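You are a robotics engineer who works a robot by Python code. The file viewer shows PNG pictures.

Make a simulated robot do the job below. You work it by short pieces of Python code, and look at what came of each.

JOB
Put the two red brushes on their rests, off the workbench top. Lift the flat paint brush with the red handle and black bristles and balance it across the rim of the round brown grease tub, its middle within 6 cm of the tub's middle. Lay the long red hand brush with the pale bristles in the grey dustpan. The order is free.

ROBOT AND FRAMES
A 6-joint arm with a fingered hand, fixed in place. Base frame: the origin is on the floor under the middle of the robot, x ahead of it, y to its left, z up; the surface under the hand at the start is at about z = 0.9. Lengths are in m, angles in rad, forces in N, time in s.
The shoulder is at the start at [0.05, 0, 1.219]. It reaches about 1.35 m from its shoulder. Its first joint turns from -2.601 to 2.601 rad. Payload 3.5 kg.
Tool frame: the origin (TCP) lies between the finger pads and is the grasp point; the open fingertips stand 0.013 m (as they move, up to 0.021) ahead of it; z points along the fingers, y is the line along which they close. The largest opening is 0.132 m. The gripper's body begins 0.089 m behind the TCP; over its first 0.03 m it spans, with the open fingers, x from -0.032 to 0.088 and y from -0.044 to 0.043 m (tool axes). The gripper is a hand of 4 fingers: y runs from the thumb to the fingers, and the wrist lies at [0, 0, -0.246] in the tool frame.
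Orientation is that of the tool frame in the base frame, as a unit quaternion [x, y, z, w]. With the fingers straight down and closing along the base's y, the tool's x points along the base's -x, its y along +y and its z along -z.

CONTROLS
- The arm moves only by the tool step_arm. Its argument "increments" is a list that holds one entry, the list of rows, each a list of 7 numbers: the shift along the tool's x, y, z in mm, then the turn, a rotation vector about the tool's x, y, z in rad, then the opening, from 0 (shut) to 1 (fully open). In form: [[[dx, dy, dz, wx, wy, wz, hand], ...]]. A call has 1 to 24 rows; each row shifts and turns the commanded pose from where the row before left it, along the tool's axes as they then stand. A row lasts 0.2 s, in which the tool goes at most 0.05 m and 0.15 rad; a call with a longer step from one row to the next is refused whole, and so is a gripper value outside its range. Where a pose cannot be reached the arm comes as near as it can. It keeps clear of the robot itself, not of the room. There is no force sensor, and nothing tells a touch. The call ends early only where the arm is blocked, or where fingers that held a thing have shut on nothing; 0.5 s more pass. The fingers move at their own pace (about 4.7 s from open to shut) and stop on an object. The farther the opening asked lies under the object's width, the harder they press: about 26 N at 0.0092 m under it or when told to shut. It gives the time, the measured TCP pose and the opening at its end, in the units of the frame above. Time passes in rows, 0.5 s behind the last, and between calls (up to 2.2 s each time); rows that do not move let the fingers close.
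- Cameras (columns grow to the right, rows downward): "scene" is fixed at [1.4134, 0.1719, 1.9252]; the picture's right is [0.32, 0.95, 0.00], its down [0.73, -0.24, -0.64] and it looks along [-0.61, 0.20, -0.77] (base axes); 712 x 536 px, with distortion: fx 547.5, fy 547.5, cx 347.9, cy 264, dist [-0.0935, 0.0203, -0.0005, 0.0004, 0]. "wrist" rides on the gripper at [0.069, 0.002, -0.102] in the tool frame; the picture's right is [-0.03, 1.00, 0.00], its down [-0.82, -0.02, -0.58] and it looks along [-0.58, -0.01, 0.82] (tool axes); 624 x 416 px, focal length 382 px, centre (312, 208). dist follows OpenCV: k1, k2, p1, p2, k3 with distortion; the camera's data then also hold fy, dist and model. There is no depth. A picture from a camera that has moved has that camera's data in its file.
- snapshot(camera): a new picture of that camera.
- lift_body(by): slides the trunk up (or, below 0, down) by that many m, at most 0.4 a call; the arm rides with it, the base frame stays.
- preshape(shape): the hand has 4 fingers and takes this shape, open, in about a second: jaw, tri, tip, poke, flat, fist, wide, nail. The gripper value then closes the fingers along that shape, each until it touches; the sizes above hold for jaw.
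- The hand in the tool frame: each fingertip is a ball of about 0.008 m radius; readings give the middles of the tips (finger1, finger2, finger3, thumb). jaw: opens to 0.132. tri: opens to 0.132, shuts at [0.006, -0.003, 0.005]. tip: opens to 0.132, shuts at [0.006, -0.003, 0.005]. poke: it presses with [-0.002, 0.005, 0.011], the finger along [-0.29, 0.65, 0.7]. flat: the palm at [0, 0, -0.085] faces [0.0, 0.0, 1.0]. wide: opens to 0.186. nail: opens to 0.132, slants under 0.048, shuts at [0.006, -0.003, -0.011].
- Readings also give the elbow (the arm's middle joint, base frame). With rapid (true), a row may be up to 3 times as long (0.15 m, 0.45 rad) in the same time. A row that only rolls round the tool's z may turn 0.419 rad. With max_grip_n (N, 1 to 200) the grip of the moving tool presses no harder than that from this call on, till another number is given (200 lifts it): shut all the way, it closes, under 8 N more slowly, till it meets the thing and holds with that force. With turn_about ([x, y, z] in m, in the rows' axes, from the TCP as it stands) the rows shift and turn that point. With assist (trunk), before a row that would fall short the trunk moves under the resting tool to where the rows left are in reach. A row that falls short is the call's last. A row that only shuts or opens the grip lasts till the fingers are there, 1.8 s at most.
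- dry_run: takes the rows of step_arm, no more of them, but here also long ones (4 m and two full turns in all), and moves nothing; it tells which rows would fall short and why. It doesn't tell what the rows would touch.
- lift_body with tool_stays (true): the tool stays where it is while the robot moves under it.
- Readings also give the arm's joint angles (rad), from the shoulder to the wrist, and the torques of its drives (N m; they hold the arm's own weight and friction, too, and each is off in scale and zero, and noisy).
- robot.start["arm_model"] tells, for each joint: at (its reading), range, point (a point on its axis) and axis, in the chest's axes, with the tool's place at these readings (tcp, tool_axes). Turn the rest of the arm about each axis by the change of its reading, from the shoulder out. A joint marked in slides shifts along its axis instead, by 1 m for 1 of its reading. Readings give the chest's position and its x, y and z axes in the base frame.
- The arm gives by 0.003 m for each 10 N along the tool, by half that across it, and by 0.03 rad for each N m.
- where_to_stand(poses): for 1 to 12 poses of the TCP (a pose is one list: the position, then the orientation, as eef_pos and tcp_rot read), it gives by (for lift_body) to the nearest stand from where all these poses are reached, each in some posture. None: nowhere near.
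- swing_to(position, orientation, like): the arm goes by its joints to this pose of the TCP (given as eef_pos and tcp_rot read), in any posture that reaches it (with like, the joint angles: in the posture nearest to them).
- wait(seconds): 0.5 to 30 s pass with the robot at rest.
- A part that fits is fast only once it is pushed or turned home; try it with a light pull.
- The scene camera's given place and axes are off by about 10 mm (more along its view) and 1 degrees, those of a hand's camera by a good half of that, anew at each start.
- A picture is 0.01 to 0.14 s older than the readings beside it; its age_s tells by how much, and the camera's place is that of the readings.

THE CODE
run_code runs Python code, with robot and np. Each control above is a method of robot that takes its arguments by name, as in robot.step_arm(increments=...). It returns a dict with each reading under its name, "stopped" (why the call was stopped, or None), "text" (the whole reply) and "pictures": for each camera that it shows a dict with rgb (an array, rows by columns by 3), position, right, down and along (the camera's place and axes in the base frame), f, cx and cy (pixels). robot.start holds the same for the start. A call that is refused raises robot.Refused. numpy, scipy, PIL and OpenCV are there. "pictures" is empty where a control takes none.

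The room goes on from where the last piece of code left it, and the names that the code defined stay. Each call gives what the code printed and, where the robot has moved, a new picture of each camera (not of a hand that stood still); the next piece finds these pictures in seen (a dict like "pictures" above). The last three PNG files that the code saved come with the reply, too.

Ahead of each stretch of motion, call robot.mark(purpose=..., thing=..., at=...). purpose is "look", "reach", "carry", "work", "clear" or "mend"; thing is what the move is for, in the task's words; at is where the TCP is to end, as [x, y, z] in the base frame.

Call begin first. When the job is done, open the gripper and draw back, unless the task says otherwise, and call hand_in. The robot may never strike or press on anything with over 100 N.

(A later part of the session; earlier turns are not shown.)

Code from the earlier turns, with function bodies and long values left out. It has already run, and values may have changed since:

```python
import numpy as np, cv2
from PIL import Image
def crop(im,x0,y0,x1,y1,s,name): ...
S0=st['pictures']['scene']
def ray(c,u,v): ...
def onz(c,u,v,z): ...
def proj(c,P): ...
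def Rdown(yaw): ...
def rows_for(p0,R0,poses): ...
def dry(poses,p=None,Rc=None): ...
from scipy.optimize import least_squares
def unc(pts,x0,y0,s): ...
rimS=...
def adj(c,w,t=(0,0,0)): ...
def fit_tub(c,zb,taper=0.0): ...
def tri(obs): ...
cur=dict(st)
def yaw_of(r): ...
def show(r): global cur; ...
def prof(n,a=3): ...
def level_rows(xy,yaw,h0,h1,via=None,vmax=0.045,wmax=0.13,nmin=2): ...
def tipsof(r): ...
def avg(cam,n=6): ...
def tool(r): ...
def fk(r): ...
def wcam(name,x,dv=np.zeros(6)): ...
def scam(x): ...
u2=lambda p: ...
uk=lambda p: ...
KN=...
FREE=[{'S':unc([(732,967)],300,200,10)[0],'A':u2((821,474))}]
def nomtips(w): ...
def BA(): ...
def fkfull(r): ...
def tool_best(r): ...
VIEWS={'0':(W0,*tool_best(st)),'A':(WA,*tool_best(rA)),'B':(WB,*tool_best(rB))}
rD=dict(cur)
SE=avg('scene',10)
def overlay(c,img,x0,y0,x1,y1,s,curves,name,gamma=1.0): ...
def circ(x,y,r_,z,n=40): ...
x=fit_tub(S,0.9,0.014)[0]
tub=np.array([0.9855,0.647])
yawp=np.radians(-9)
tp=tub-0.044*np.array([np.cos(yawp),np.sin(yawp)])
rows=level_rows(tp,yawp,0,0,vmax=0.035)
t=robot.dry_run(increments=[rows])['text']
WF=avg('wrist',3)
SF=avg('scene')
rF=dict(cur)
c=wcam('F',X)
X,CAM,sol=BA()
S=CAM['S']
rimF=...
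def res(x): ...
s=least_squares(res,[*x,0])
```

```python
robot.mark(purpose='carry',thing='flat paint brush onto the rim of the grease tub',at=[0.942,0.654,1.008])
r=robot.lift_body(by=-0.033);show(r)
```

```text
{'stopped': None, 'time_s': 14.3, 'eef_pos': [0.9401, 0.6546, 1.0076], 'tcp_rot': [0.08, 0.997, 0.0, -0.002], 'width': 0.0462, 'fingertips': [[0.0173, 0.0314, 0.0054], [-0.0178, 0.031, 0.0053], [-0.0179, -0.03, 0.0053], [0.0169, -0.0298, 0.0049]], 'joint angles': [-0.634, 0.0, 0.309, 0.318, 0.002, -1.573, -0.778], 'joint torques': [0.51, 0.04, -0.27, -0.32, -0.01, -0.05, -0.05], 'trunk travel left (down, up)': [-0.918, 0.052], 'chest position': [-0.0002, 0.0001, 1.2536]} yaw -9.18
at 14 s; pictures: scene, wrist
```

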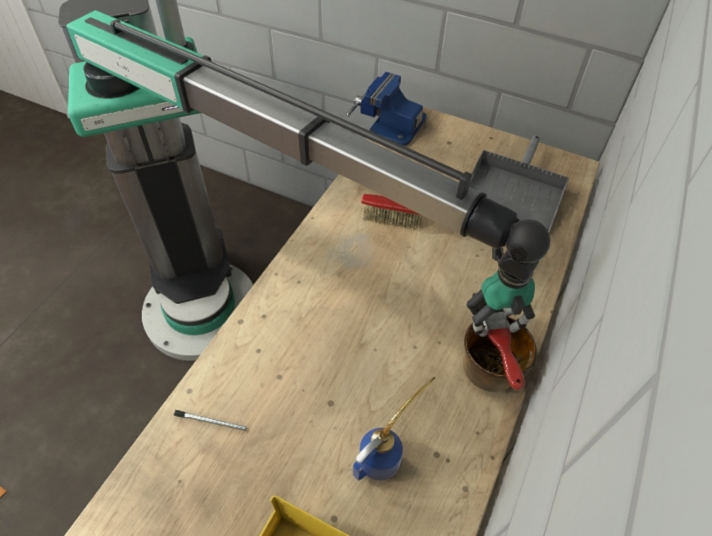

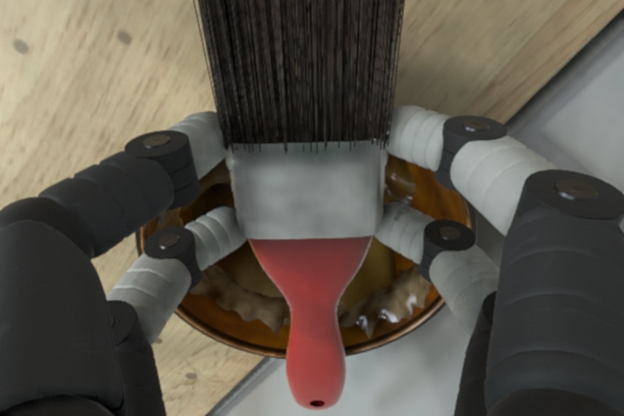

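```python
robot.mark(purpose='clear',thing='flat paint brush',at=[0.942,0.654,1.052])
r=robot.step_arm(increments=[[[0,0,0,0,0,0,0.56]]]);show(r)
Image.fromarray(r['pictures']['wrist']['rgb']).save('a.png') if r['pictures'] else None
if r['width']>0.06:
    r=robot.lift_body(by=0.044);show(r)
```

```text
{'stopped': None, 'time_s': 15.6, 'eef_pos': [0.9419, 0.6556, 1.0067], 'tcp_rot': [0.08, 0.997, -0.001, -0.002], 'width': 0.0734, 'fingertips': [[0.019, 0.0462, 0.0057], [-0.0185, 0.0442, 0.0049], [-0.0183, -0.0442, 0.0047], [0.0172, -0.0448, 0.0048]], 'joint angles': [-0.634, 0.0, 0.309, 0.318, 0.0, -1.574, -0.778], 'joint torques': [-0.06, 0.03, -0.3, -0.17, 0.01, -0.04, -0.01], 'trunk travel left (down, up)': [-0.918, 0.052], 'chest position': [-0.0013, -0.0003, 1.253]} yaw -9.17
{'stopped': None, 'time_s': 16.8, 'eef_pos': [0.9414, 0.6553, 1.05], 'tcp_rot': [0.08, 0.997, -0.001, -0.002], 'width': 0.0731, 'fingertips': [[0.018, 0.0446, 0.0056], [-0.0185, 0.0442, 0.0049], [-0.0183, -0.0442, 0.0047], [0.0172, -0.0448, 0.0048]], 'joint angles': [-0.634, 0.0, 0.309, 0.318, 0.0, -1.574, -0.778], 'joint torques': [0.18, 0.03, -0.05, -0.08, 0.02, -0.05, -0.02], 'trunk travel left (down, up)': [-0.962, 0.008], 'chest position': [-0.0002, 0.0005, 1.2984]} yaw -9.17
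at 17 s; pictures: scene, wrist
```

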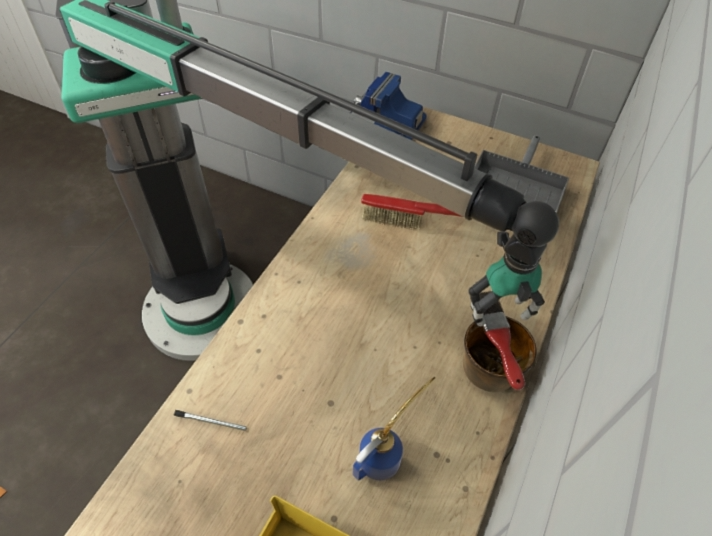

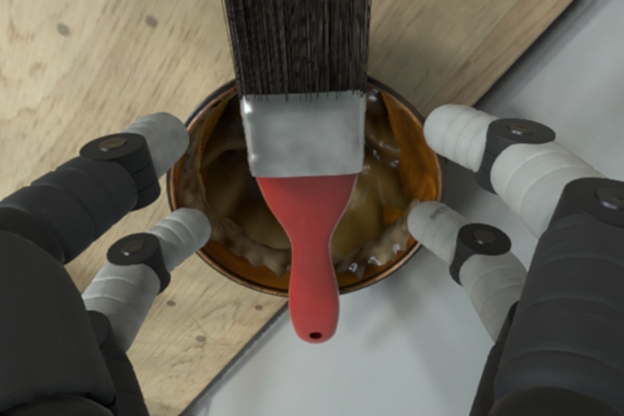

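```python
WG=seen['wrist'];rG=dict(cur);VIEWS['G']=(WG,*tool_best(rG));SG=avg('scene',10)
crop(S0['rgb'],350,180,490,245,10,'a.png')
overlay(S,SE['rgb'],445,125,585,255,9,[],'b.png',0.7)
crop(SG['rgb'],350,180,490,245,10,'c.png')
```

```text
at 17 s; pictures: a.png, b.png, c.png
```

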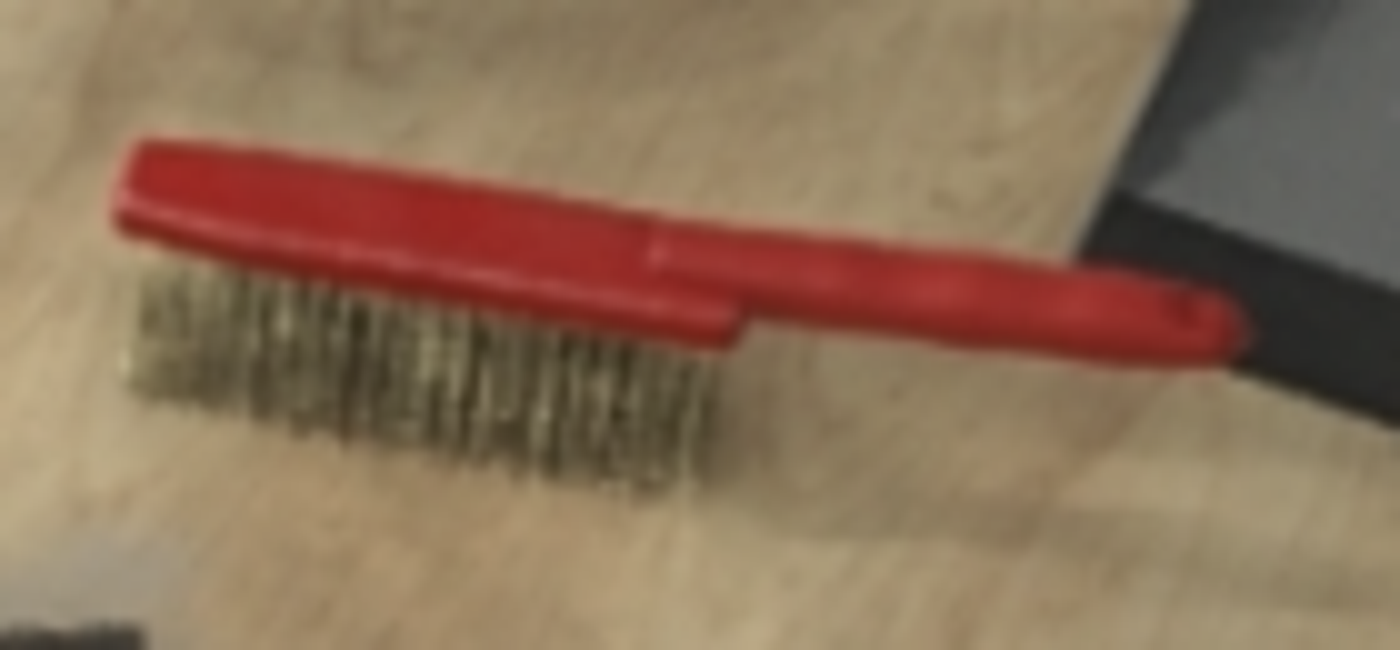

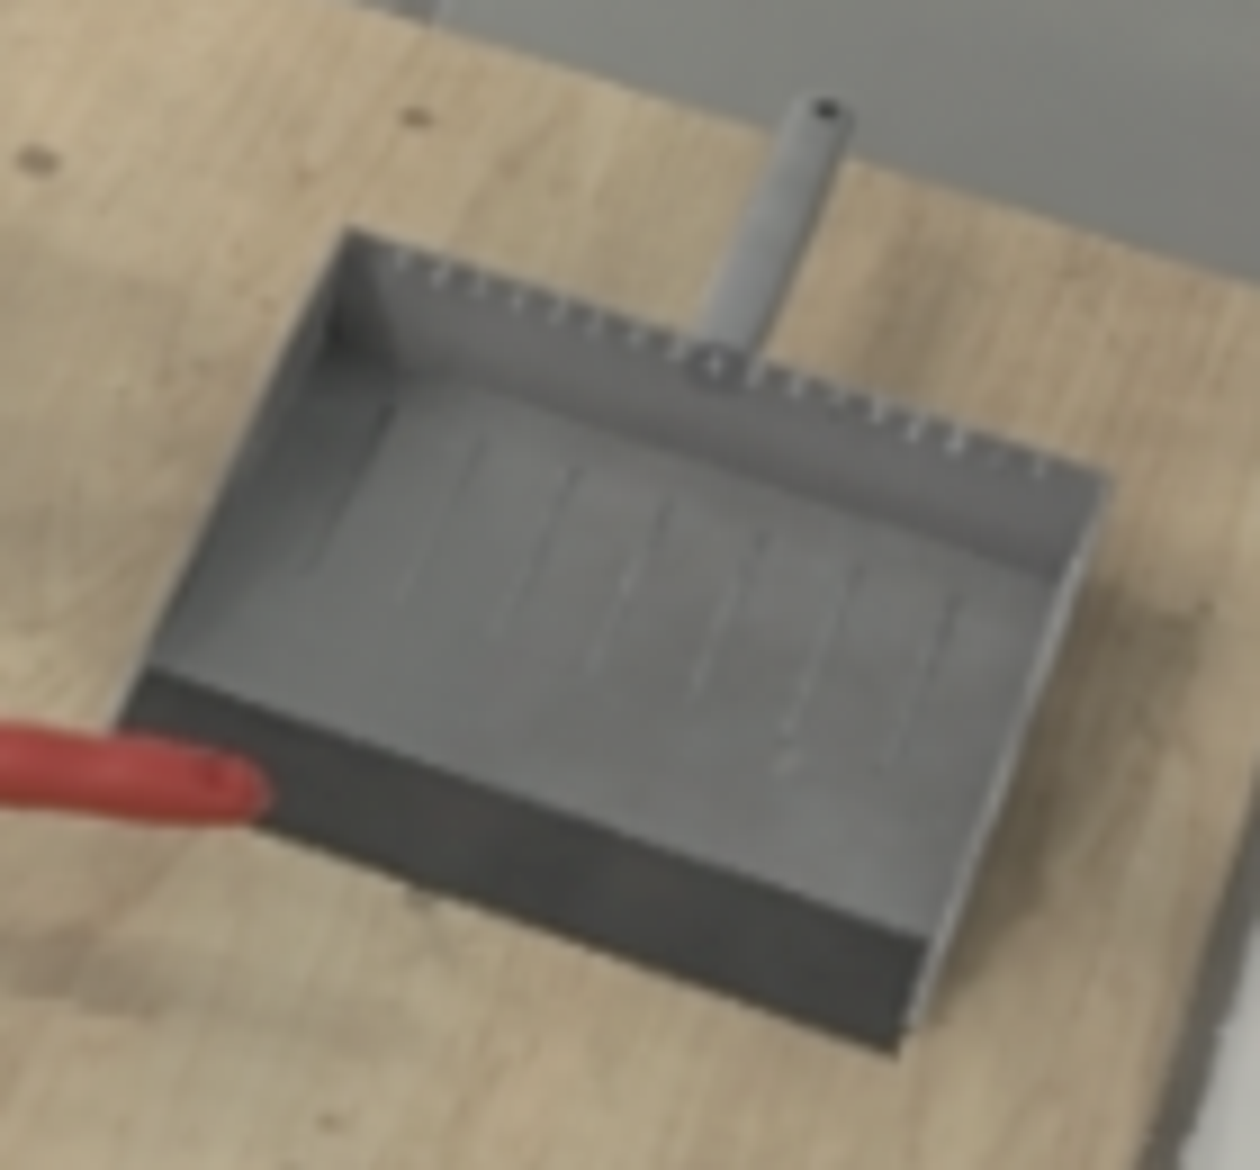

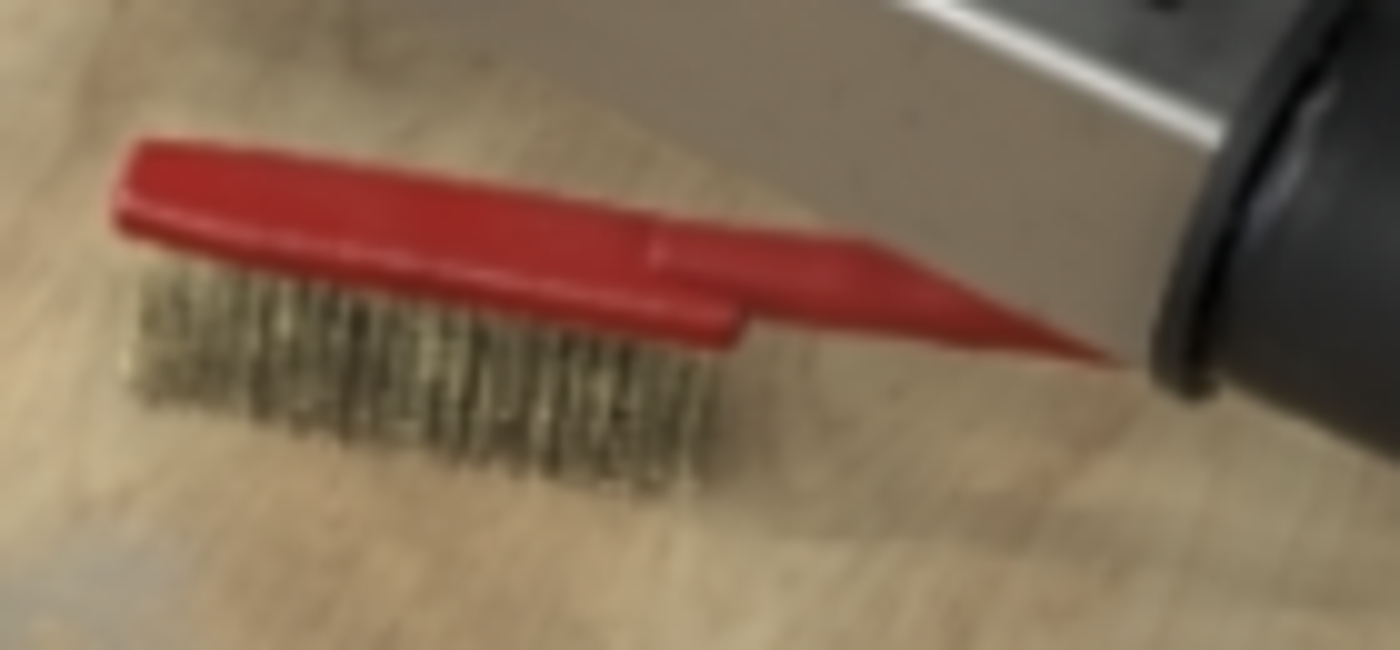

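```python
uh=lambda p:unc([p],350,180,10)[0];ud=lambda p:unc([p],445,125,9)[0]
for p in [(132,398),(400,452),(695,500)]: print('bristle foot',onz(S,*uh(p),0.9))
for z in(0.95,0.96,0.97):
    print(z)
    for p in [(122,198),(140,142),(400,255),(400,166),(738,312),(655,245),(1183,303),(1250,330)]: print('   ',p,onz(S,*uh(p),z))
D={k:onz(S,*ud(p),z) for k,(p,z) in {'lipR':((897,1056),0.9),'lipmid':((255,825),0.9),'stripL':((148,667),0.903),'stripR':((926,940),0.903),'backL':((335,348),0.903),'backR':((1055,582),0.903)}.items()}
for k in D:print(k,D[k])
for z in(.94,.95,.96): print(onz(S,*ud((350,230)),z),onz(S,*ud((1113,474)),z))
eu=D['stripR']-D['stripL'];print(np.linalg.norm(eu),np.degrees(np.arctan2(eu[1],eu[0])));eu/=np.linalg.norm(eu);ev=np.array([-eu[1],eu[0],0])
for k in D:print(k,(D[k]-D['stripL'])@eu,(D[k]-D['stripL'])@ev)
print('vise',onz(S,405,144,0.9),onz(S,370,132,.9),onz(S,426,119,.9))
```

```text
bristle foot [0.4996 0.5296 0.9   ]
bristle foot [0.5383 0.5889 0.9   ]
bristle foot [0.5766 0.6549 0.9   ]
0.95
    (122, 198) [0.4772 0.533  0.95  ]
    (140, 142) [0.4592 0.5441 0.95  ]
    (400, 255) [0.5175 0.5931 0.95  ]
    (400, 166) [0.4874 0.6047 0.95  ]
    (738, 312) [0.5616 0.6669 0.95  ]
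    (655, 245) [0.5335 0.6562 0.95  ]
    (1183, 303) [0.5923 0.7759 0.95  ]
    (1250, 330) [0.6059 0.7879 0.95  ]
0.96
    (122, 198) [0.4867 0.5293 0.96  ]
    (140, 142) [0.469  0.5403 0.96  ]
    (400, 255) [0.5267 0.5889 0.96  ]
    (400, 166) [0.4969 0.6003 0.96  ]
    (738, 312) [0.5704 0.6618 0.96  ]
    (655, 245) [0.5425 0.6512 0.96  ]
    (1183, 303) [0.6007 0.7697 0.96  ]
    (1250, 330) [0.6142 0.7816 0.96  ]
0.97
    (122, 198) [0.4963 0.5256 0.97  ]
    (140, 142) [0.4787 0.5365 0.97  ]
    (400, 255) [0.5359 0.5846 0.97  ]
    (400, 166) [0.5064 0.5959 0.97  ]
    (738, 312) [0.5791 0.6568 0.97  ]
    (655, 245) [0.5515 0.6463 0.97  ]
    (1183, 303) [0.6091 0.7636 0.97  ]
    (1250, 330) [0.6225 0.7753 0.97  ]
lipR [0.7117 0.9441 0.9   ]
lipmid [0.5754 0.809  0.9   ]
stripL [0.5091 0.8059 0.903 ]
stripR [0.6773 0.9737 0.903 ]
backL [0.3949 0.9277 0.903 ]
backR [0.5581 1.0937 0.903 ]
[0.3821 0.9314 0.94  ] [0.5527 1.1047 0.94  ]
[0.3926 0.9238 0.95  ] [0.5614 1.0953 0.95  ]
[0.403  0.9161 0.96  ] [0.5701 1.0858 0.96  ]
0.23761978121667807 44.92851674582343
lipR 0.24103696993838272 -0.045237648602889605
lipmid 0.049154818647749086 -0.04466951501286142
stripL 0.0 0.0
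stripR 0.23761978121667807 -1.112090779547195e-18
backL 0.00516093347429631 0.16685059432498336
backR 0.23797037116263778 0.16918026062594202
vise [0.2469 0.7501 0.9   ] [0.1626 0.6704 0.9   ] [0.1519 0.8594 0.9   ]
at 17 s; pictures: none, as the robot has not moved
```

```python
yawh=np.radians(60.5);gh=np.array([0.483,0.533])+0.115*np.array([np.cos(yawh),np.sin(yawh)]);print(gh)
rows=level_rows(gh,yawh,0.56,0.56);print(len(rows))
t=robot.dry_run(increments=[rows])['text'];print(t)
if t.startswith('every'):
    robot.mark(purpose='reach',thing='long red hand brush with the pale bristles',at=[float(gh[0]),float(gh[1]),0.961])
    r=robot.step_arm(increments=[rows]);show(r)
```

```text
[0.5396 0.6331]
13
every row is in reach
fingertips at the last pose, as now bent (base frame): [[0.491, 0.638, 1.045], [0.509, 0.669, 1.045], [0.587, 0.625, 1.045], [0.57, 0.594, 1.045]]
{'stopped': None, 'time_s': 19.9, 'eef_pos': [0.5394, 0.6306, 1.0504], 'tcp_rot': [-0.507, 0.862, 0.0, -0.001], 'width': 0.0731, 'fingertips': [[0.018, 0.0446, 0.0056], [-0.0185, 0.0442, 0.0049], [-0.0183, -0.0442, 0.0047], [0.0172, -0.0448, 0.0048]], 'joint angles': [-0.911, 0.0, 0.155, 0.164, 0.0, -1.573, -1.724], 'joint torques': [0.36, 0.04, 0.26, 0.19, 0.06, -0.03, -0.01], 'trunk travel left (down, up)': [-0.962, 0.008], 'chest position': [-0.0003, 0.0004, 1.2987]} yaw 60.93
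at 20 s; pictures: scene, wrist
```

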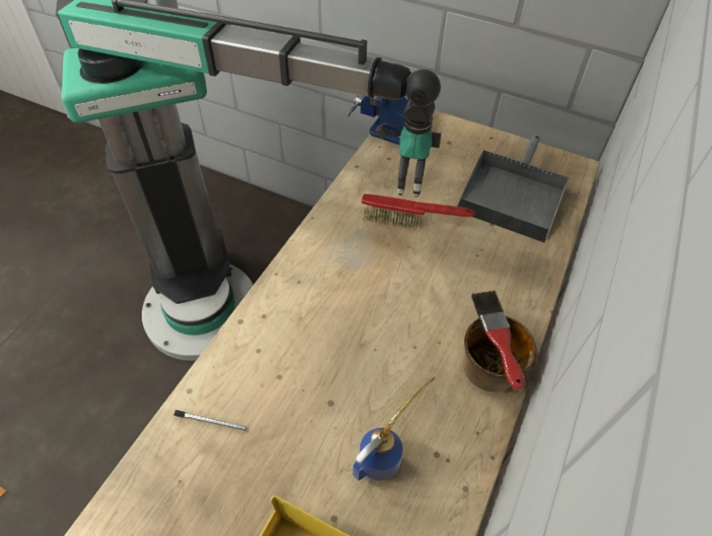

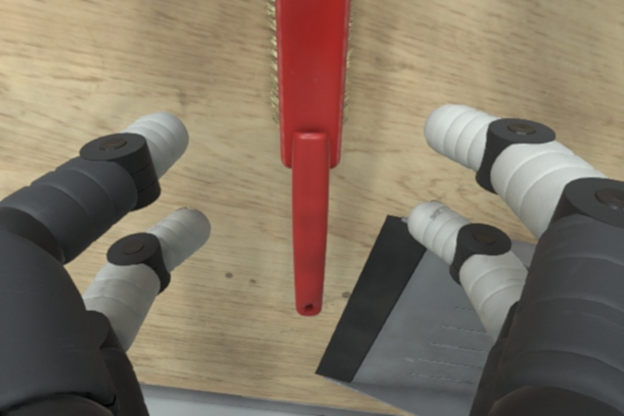

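```python
WH=avg('wrist',3);SH=avg('scene',10);rH=dict(cur);VIEWS['H']=(WH,*tool_best(rH))
crop(WH['rgb'],210,100,450,400,4,'a.png')
crop(SH['rgb'],440,180,560,270,10,'b.png')
c=wcam('H',X)
for p in [(229,275),(252,281),(346,294)]: print(p,(proj(S,onz(c,*p,0.9))+0.5-[440,180])*10)
```

```text
(229, 275) [[369.5626 763.6458]]
(252, 281) [[407.9619 706.5211]]
(346, 294) [[502.6454 459.2943]]
at 20 s; pictures: a.png, b.png
```

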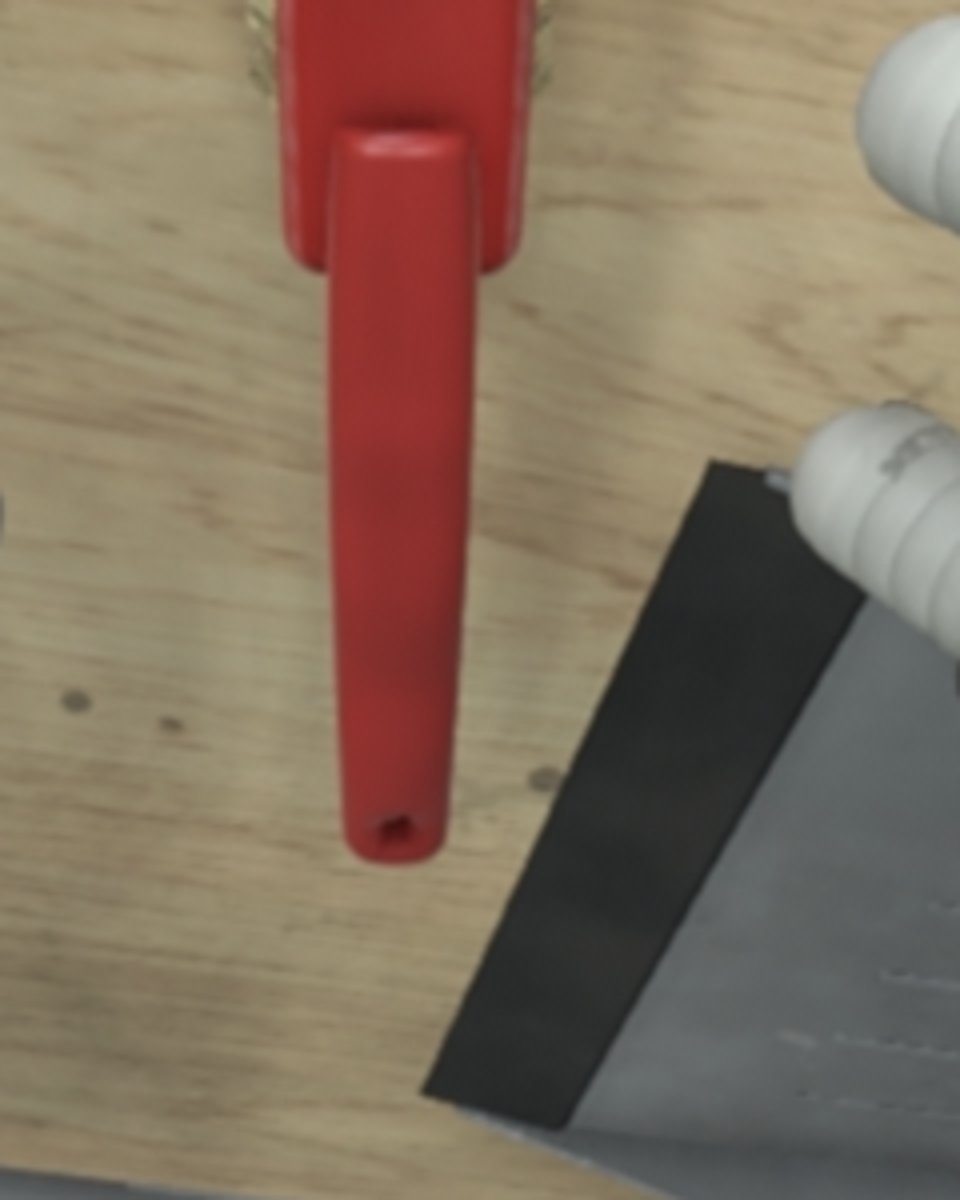

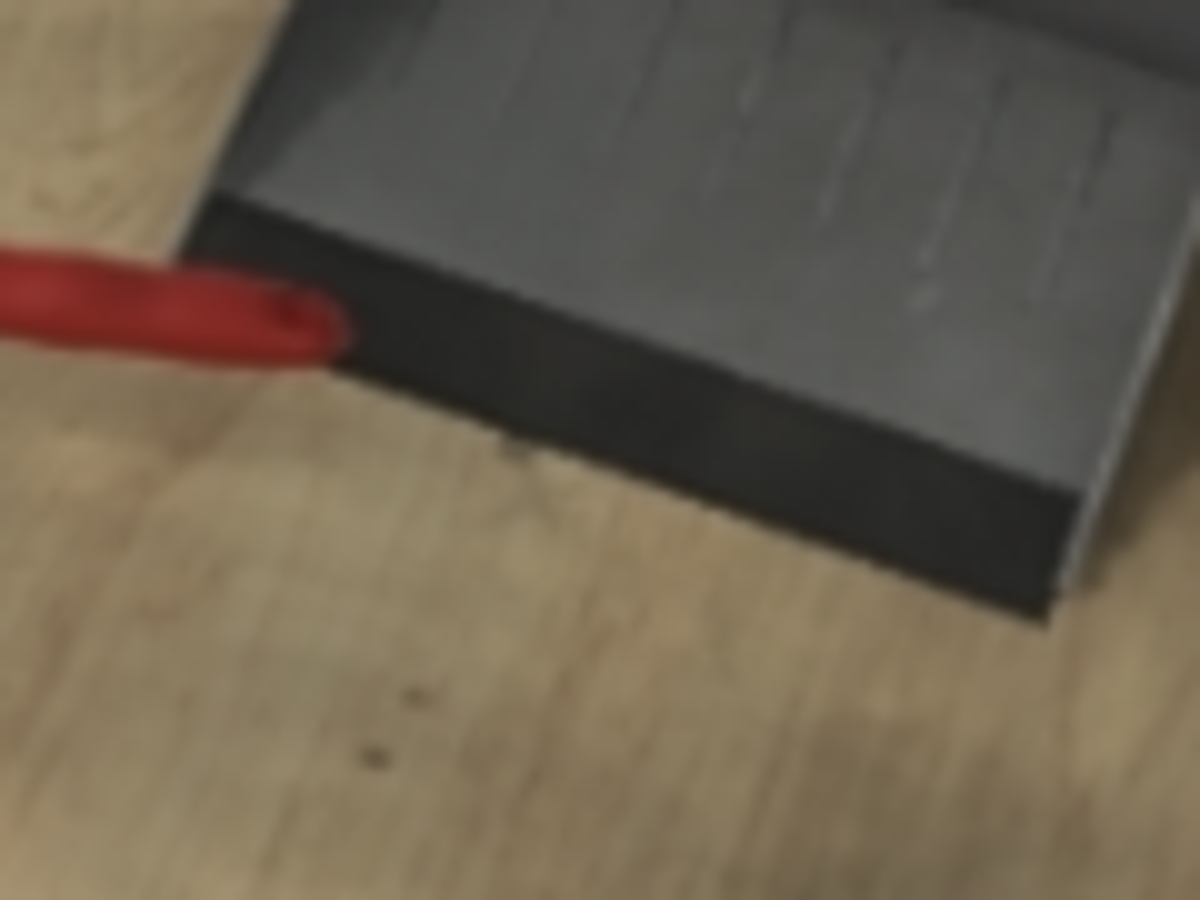

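```python
uw=lambda p:unc([p],210,100,4)[0];us=lambda p:unc([p],440,180,10)[0]
KN+= [{'S':us((374,757)),'H':uw((76,701))},{'S':us((415,697)),'H':uw((171,724))},{'S':us((513,448)),'H':uw((545,779))}]
X,CAM,sol=BA();S=CAM['S'];H=CAM['H'];_,pH,RH=VIEWS['H'];print(pH)
T=lambda P:RH.inv().apply(P-pH)
for n,a,b in [('hole',us((284,303)),uw((395,827))),('handle root',uh((657,243)),uw((400,146))),('corner',uh((738,314)),uw((295,262))),('lipR',us((1048,628)),uw((421,1094))),('stripR',us((1082,494)),uw((566,1131)))]:
    P,e=tri([(S,a),(H,b)]);print(n,P,e,T(P))
for z in(0.955,0.96):
    for p in [(277,10),(350,10),(279,100),(344,100),(281,160),(340,160)]: print(z,p,T(onz(H,*p,z)))
# near-side edge heights: scene rays against the vertical plane of the head's near side
def onplane(c,uv,P0,n):
    o,d=ray(c,*uv);return o+d*((P0-o)@n)/(d@n)
P0=onz(H,279,100,0.958);n=RH.apply([0,1,0])
for p in [(560,283),(560,322),(400,255),(400,292)]: P=onplane(S,uh(p),P0+0.0015*n,n);print(p,P,T(P))
P0=onz(H,344,100,0.958)
for p in [(560,196),(400,166)]: P=onplane(S,uh(p),P0-0.0015*n,n);print('far',p,P,T(P))
print('head end',T(onz(S,*uh((124,170)),0.963)),'bristle',T(onz(S,*uh((128,398)),0.9)),T(onz(S,*uh((700,500)),0.9)))
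print('lipL',onz(H,*uw((711,461)),0.901))
```

```text
x [ 0.0006 -0.0217  0.0083 -0.0011  0.0102  0.0051 -0.0093  0.0011 -0.0001
 -0.0013  0.0005 -0.0035  0.9     0.0007  0.0013  0.0005] 
sd [0.004  0.0048 0.0021 0.0056 0.0053 0.0047 0.0024 0.0032 0.0018 0.0007
 0.0005 0.0008 0.0008 0.0041 0.0043 0.0003] cost 14.541112945896243 74 max 1.553308831432189
free [[0.7468 0.4667 0.9144]]
[0.5394 0.6307 1.0514]
hole [0.6146 0.7591 0.9742] [array([-0.1,  0.1]), array([0.3, 0.4])] [-0.1489 -0.0034  0.0769]
handle root [0.5481 0.6485 0.9651] [array([ 0.1, -0.1]), array([-0.2, -0.5])] [-0.02    0.001   0.0862]
corner [0.5723 0.6598 0.9595] [array([-0.2,  0.1]), array([0.5, 1.1])] [-0.0416 -0.0147  0.0918]
lipR [0.714  0.9412 0.8991] [array([0., 0.]), array([0., 0.])] [-0.3565 -0.002   0.1516]
stripR [0.681  0.9693 0.9063] [array([ 0.2, -0.2]), array([-0.3, -0.4])] [-0.365   0.0405  0.1444]
0.955 (277, 10) [ 0.0404 -0.0126  0.0965]
0.955 (350, 10) [0.0394 0.0221 0.0965]
0.955 (279, 100) [-0.0033 -0.015   0.0964]
0.955 (344, 100) [-0.0043  0.0203  0.0964]
0.955 (281, 160) [-0.0398 -0.0165  0.0963]
0.955 (340, 160) [-0.0409  0.0187  0.0963]
0.96 (277, 10) [ 0.041  -0.0122  0.0915]
0.96 (350, 10) [0.0401 0.0216 0.0915]
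0.96 (279, 100) [-0.0015 -0.0145  0.0914]
0.96 (344, 100) [-0.0025  0.0198  0.0914]
0.96 (281, 160) [-0.0371 -0.0161  0.0913]
0.96 (340, 160) [-0.0382  0.0183  0.0913]
(560, 283) [0.5496 0.6221 0.9604] [ 0.0024 -0.0132  0.091 ]
(560, 322) [0.5502 0.6231 0.9468] [ 0.0012 -0.0132  0.1046]
(400, 255) [0.5301 0.5869 0.9621] [ 0.0426 -0.0132  0.0893]
(400, 292) [0.5305 0.5877 0.9492] [ 0.0417 -0.0132  0.1022]
far (560, 196) [0.5201 0.6341 0.9592] [0.0063 0.0185 0.0923]
far (400, 166) [0.5002 0.5984 0.9617] [0.0471 0.0185 0.0898]
head end [0.1149 0.0019 0.0886] bristle [ 0.1088 -0.0164  0.1516] [-0.0402 -0.0227  0.1513]
lipL [0.5433 0.7687 0.901 ]
at 20 s; pictures: none, as the robot has not moved
```

```python
robot.mark(purpose='reach',thing='long red hand brush with the pale bristles',at=[0.537,0.632,0.958])
r=robot.lift_body(by=-0.0925);show(r)
```

```text
{'stopped': None, 'time_s': 21.5, 'eef_pos': [0.5402, 0.631, 0.9585], 'tcp_rot': [-0.507, 0.862, 0.0, -0.002], 'width': 0.0731, 'fingertips': [[0.018, 0.0446, 0.0056], [-0.0185, 0.0442, 0.0049], [-0.0183, -0.0442, 0.0047], [0.0172, -0.0448, 0.0048]], 'joint angles': [-0.911, 0.0, 0.155, 0.162, 0.0, -1.573, -1.724], 'joint torques': [-0.07, 0.03, -0.04, -0.2, -0.01, -0.02, -0.02], 'trunk travel left (down, up)': [-0.869, 0.101], 'chest position': [0.0002, -0.0002, 1.2047]} yaw 60.93
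at 21 s; pictures: scene, wrist
```

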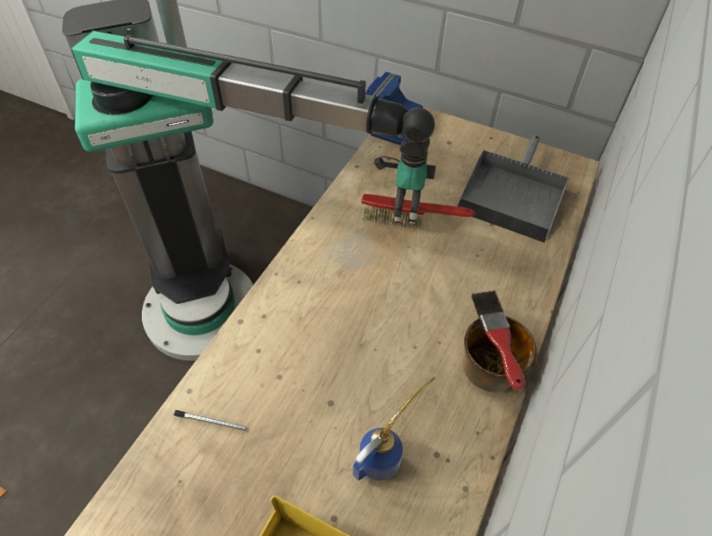

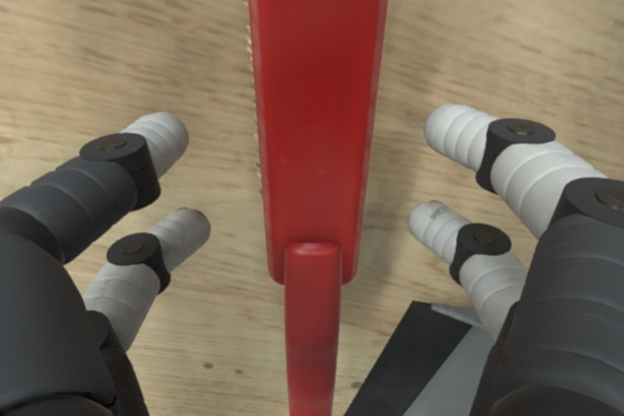

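```python
WI=seen['wrist'];rI=dict(cur);VIEWS['I']=(WI,*tool_best(rI));c=wcam('I',X);_,pI,RI=VIEWS['I']
print(tri([(c,(313,251)),(H,uw((400,146)))]),tri([(c,(271,278)),(H,uw((295,262)))]))
for p in [(249,5),(387,5),(262,200),(364,200),(268,265),(358,265),(290,410),(332,410)]: print(p,RI.inv().apply(onz(c,*p,0.958 if p[1]<400 else 0.966)-pI))
r=robot.step_arm(increments=[[[0,2.8,0,0,0,0.04,0.51],[0,0,0,0,0,0,0.0]]],max_grip_n=20);show(r)
```

```text
(array([0.5481, 0.6489, 0.9651]), [array([-0.3,  0. ]), array([ 0.2, -0. ])]) (array([0.574 , 0.6608, 0.955 ]), [array([1. , 0.1]), array([-0.7, -0.1])])
(249, 5) [ 0.0548 -0.0126  0.0006]
(387, 5) [0.0539 0.0218 0.0006]
(262, 200) [-0.0036 -0.0153  0.0004]
(364, 200) [-0.0048  0.0192  0.0005]
(268, 265) [-0.0335 -0.016   0.0003]
(358, 265) [-0.0348  0.0184  0.0004]
(290, 410) [-0.1261 -0.0128 -0.0079]
(332, 410) [-0.1272  0.0084 -0.0079]
{'stopped': None, 'time_s': 23.4, 'eef_pos': [0.5362, 0.6324, 0.9583], 'tcp_rot': [-0.489, 0.872, 0.0, -0.001], 'width': 0.0313, 'fingertips': [[0.0181, 0.0236, 0.0046], [-0.0191, 0.0227, 0.005], [-0.0174, -0.0229, 0.0043], [0.0176, -0.023, 0.005]], 'joint angles': [-0.915, 0.0, 0.155, 0.162, 0.002, -1.573, -1.676], 'joint torques': [-0.14, 0.03, 0.01, -0.02, 0.01, 0.0, 0.02], 'trunk travel left (down, up)': [-0.869, 0.101], 'chest position': [0.0005, 0.0001, 1.2046]} yaw 58.57
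at 23 s; pictures: scene, wrist
```

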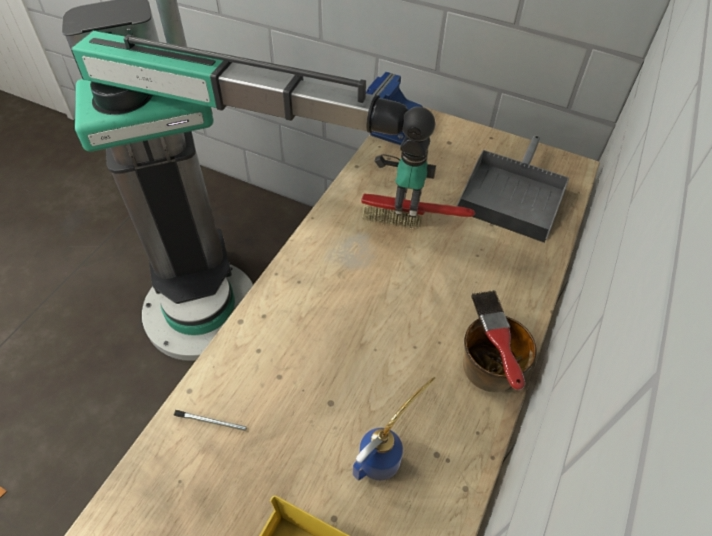

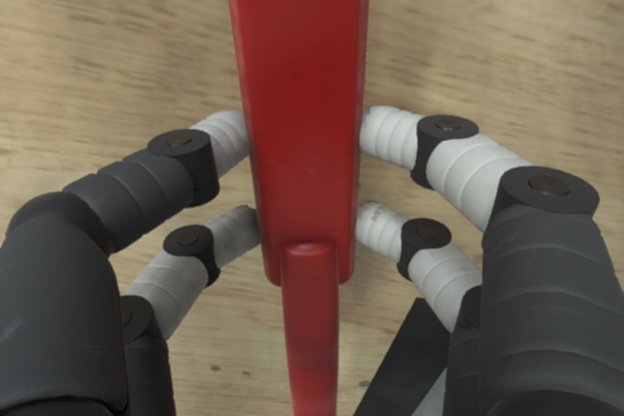

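```python
WJ=seen['wrist'];rJ=dict(cur)
D={k:onz(S,*ud(p),z) for k,(p,z) in {'lipR':((897,1056),0.9),'stripL':((148,667),0.905),'stripR':((926,940),0.905),'backL':((335,348),0.904),'backR':((1055,582),0.904),'topL':((350,230),0.95),'topR':((1113,474),0.95)}.items()}
D['lipL']=onz(H,*uw((711,461)),0.901)
eu=D['lipR']-D['lipL'];eu[2]=0;eu/=np.linalg.norm(eu);ev=np.array([-eu[1],eu[0],0]);O=D['lipL'];print(np.degrees(np.arctan2(eu[1],eu[0])))
uv=lambda P:np.array([(P-O)@eu,(P-O)@ev])
for k in D:print(k,D[k],uv(D[k]))
robot.mark(purpose='carry',thing='long red hand brush into the grey dustpan',at=[0.537,0.928,0.962])
r=robot.lift_body(by=0.075);show(r)
```

```text
45.41448561906319
lipR [0.7131 0.9411 0.9   ] [0.242 0.   ]
stripL [0.5131 0.802  0.905 ] [0.0025 0.0448]
stripR [0.6805 0.9688 0.905 ] [0.2387 0.0427]
backL [0.3994 0.9227 0.904 ] [0.0086 0.2106]
backR [0.5617 1.0877 0.904 ] [0.2401 0.2107]
topL [0.3962 0.9197 0.95  ] [0.0042 0.2107]
topR [0.5643 1.0901 0.95  ] [0.2437 0.2106]
lipL [0.5433 0.7687 0.901 ] [0. 0.]
{'stopped': None, 'time_s': 24.8, 'eef_pos': [0.5372, 0.6322, 1.0326], 'tcp_rot': [-0.489, 0.872, 0.0, 0.0], 'width': 0.0312, 'fingertips': [[0.0181, 0.0236, 0.0046], [-0.0187, 0.0223, 0.0058], [-0.0174, -0.0229, 0.0043], [0.0176, -0.023, 0.005]], 'joint angles': [-0.915, 0.0, 0.155, 0.162, 0.002, -1.571, -1.676], 'joint torques': [-0.05, 0.02, -0.08, 0.11, -0.01, -0.07, -0.02], 'trunk travel left (down, up)': [-0.944, 0.026], 'chest position': [0.0001, 0.0008, 1.2798]} yaw 58.57
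at 25 s; pictures: scene, wrist
```

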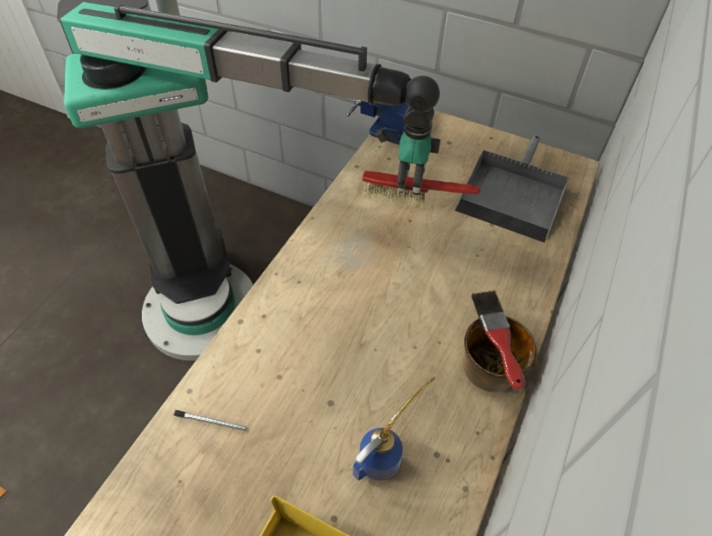

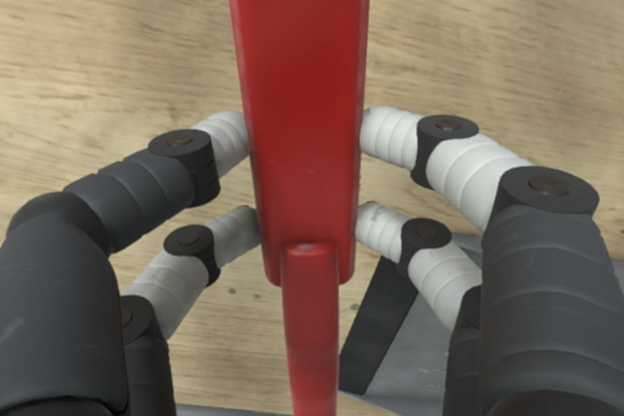

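```python
WK=seen['wrist'];rK=dict(cur)
tp=(O+0.1214*eu+0.1016*ev)[:2];yawd=np.arctan2(eu[1],eu[0])-np.radians(39);print(tp,np.degrees(yawd))
rows=level_rows(tp,yawd,0,0,vmax=0.035,wmax=0.11);print(len(rows))
t=robot.dry_run(increments=[rows])['text'];print(t)
if t.startswith('every'):
    robot.mark(purpose='carry',thing='long red hand brush into the grey dustpan',at=[float(tp[0]),float(tp[1]),0.962])
    r=robot.step_arm(increments=[rows]);show(r)
SL=avg('scene',8)
def foot(r,z):
    p,Q=tool_best(r);L=[[x,y,0] for x in np.linspace(-0.042,0.115,12) for y in(-0.022,0.022)]+[[x,y,0] for x in(-0.042,0.115) for y in(-0.011,0,0.011)]+[[x,0,0] for x in np.linspace(-0.16,-0.05,8)]
    P=p+Q.apply(L);P[:,2]=z;return P
overlay(S,SL['rgb'],445,125,585,255,9,[foot(cur,0.904)],'a.png',0.7)
```

```text
[0.5561 0.9265] 6.414485619063196
12
every row is in reach
fingertips at the last pose, as now bent (base frame): [[0.535, 0.948, 1.027], [0.571, 0.951, 1.027], [0.576, 0.906, 1.027], [0.541, 0.902, 1.027]]
{'stopped': None, 'time_s': 28.0, 'eef_pos': [0.5555, 0.9265, 1.0338], 'tcp_rot': [-0.057, 0.998, 0.001, 0.002], 'width': 0.0312, 'fingertips': [[0.0181, 0.0236, 0.0046], [-0.0187, 0.0223, 0.0058], [-0.0174, -0.0229, 0.0043], [0.0176, -0.023, 0.005]], 'joint angles': [-1.072, 0.0, 0.283, 0.291, -0.002, -1.567, -0.613], 'joint torques': [0.4, 0.03, -0.25, -0.14, 0.05, -0.04, -0.05], 'trunk travel left (down, up)': [-0.944, 0.026], 'chest position': [-0.0001, 0.0008, 1.2799]} yaw 6.54
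at 28 s; pictures: scene, wrist, a.png
```

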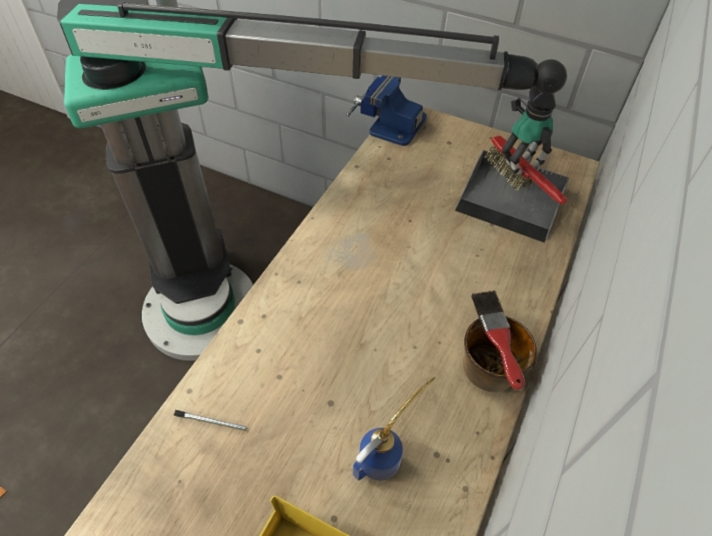

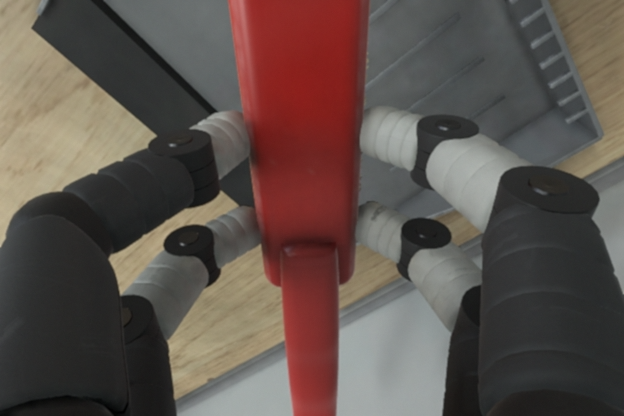

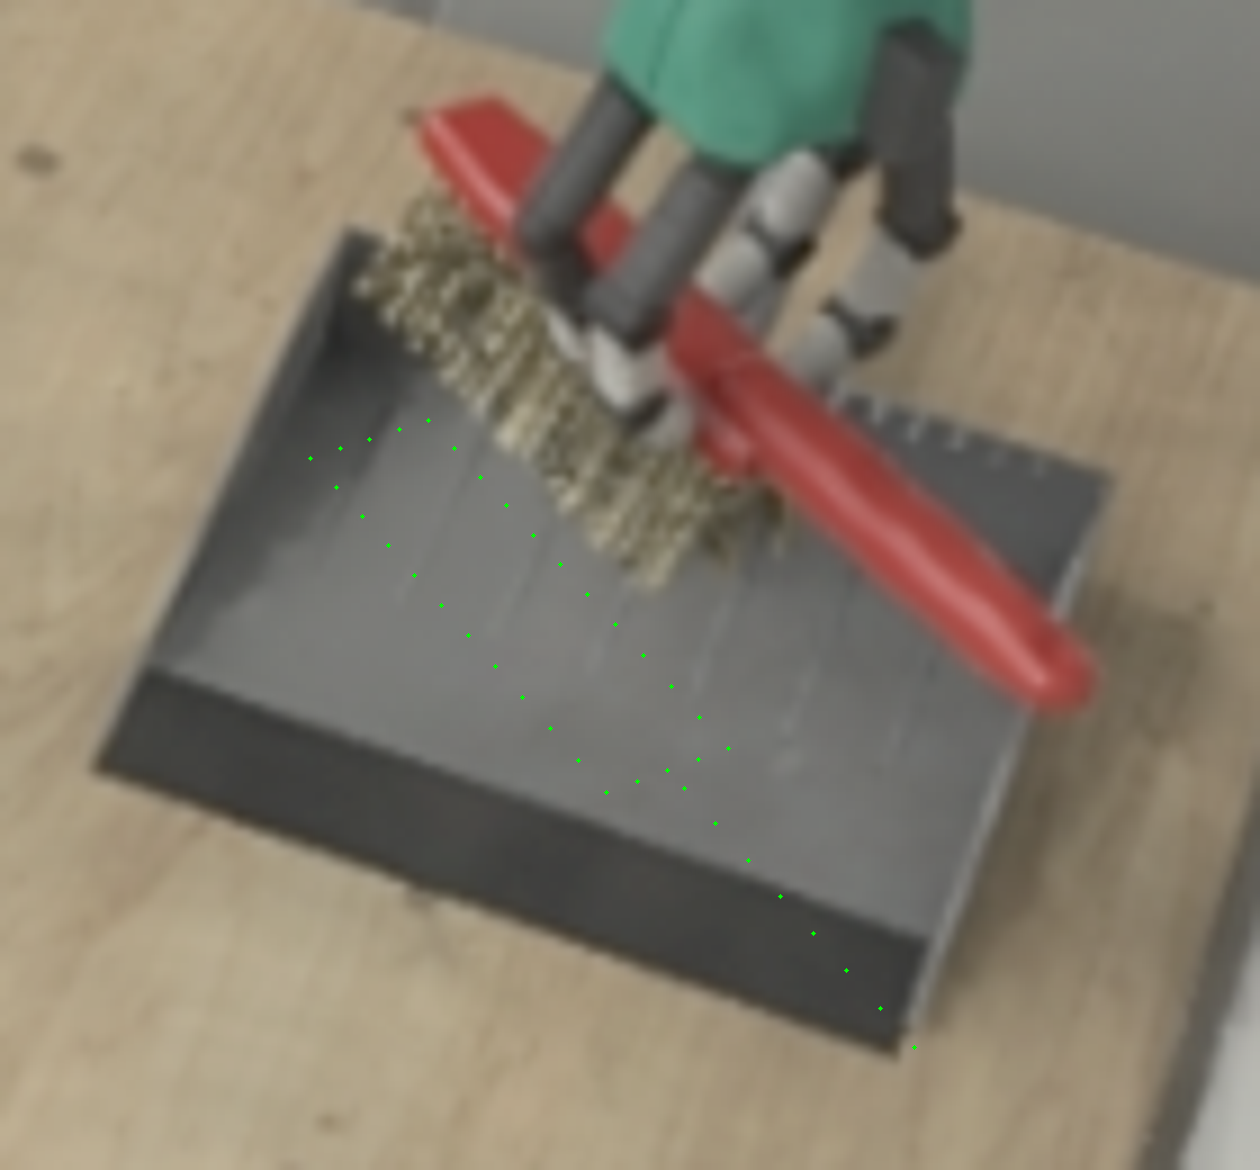

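```python
WL=avg('wrist',4);rL=dict(cur);VIEWS['L']=(WL,*tool_best(rL));L=wcam('L',X)
overlay(L,WL['rgb'],340,0,624,240,5,[],'a.png',0.8)
overlay(H,WH['rgb'],340,270,520,416,7,[],'b.png',0.8)
print('lipL',tri([(L,(31,28)),(H,uw((711,461))),(S,ud((92,769)))]))
print('topR',tri([(L,(603,135)),(S,ud((1113,474)))]))
for p in [(565,122),(550,85),(533,46),(590,110),(547,10)]: print(p,uv(onz(L,*p,0.948)))
for p in [(357,290),(650,590)]: print('bristle',uv(onz(S,*ud(p),0.975)))
for p in [(422,120),(497,96)]: print('block end',uv(onz(S,*ud(p),1.034)))
```

```text
lipL (array([0.5435, 0.7688, 0.9017]), [array([1. , 0.2]), array([-0.1,  0.7]), array([-0.3, -0. ])])
topR (array([0.5621, 1.092 , 0.9469]), [array([1.5, 0.5]), array([-0.2,  0.2])])
(565, 122) [0.2202 0.1993]
(550, 85) [0.1951 0.2004]
(533, 46) [0.1712 0.2011]
(590, 110) [0.222  0.2117]
(547, 10) [0.1602 0.212 ]
bristle [0.0193 0.1531]
bristle [0.1329 0.0668]
block end [0.0242 0.1623]
block end [0.0407 0.1836]
at 28 s; pictures: a.png, b.png
```

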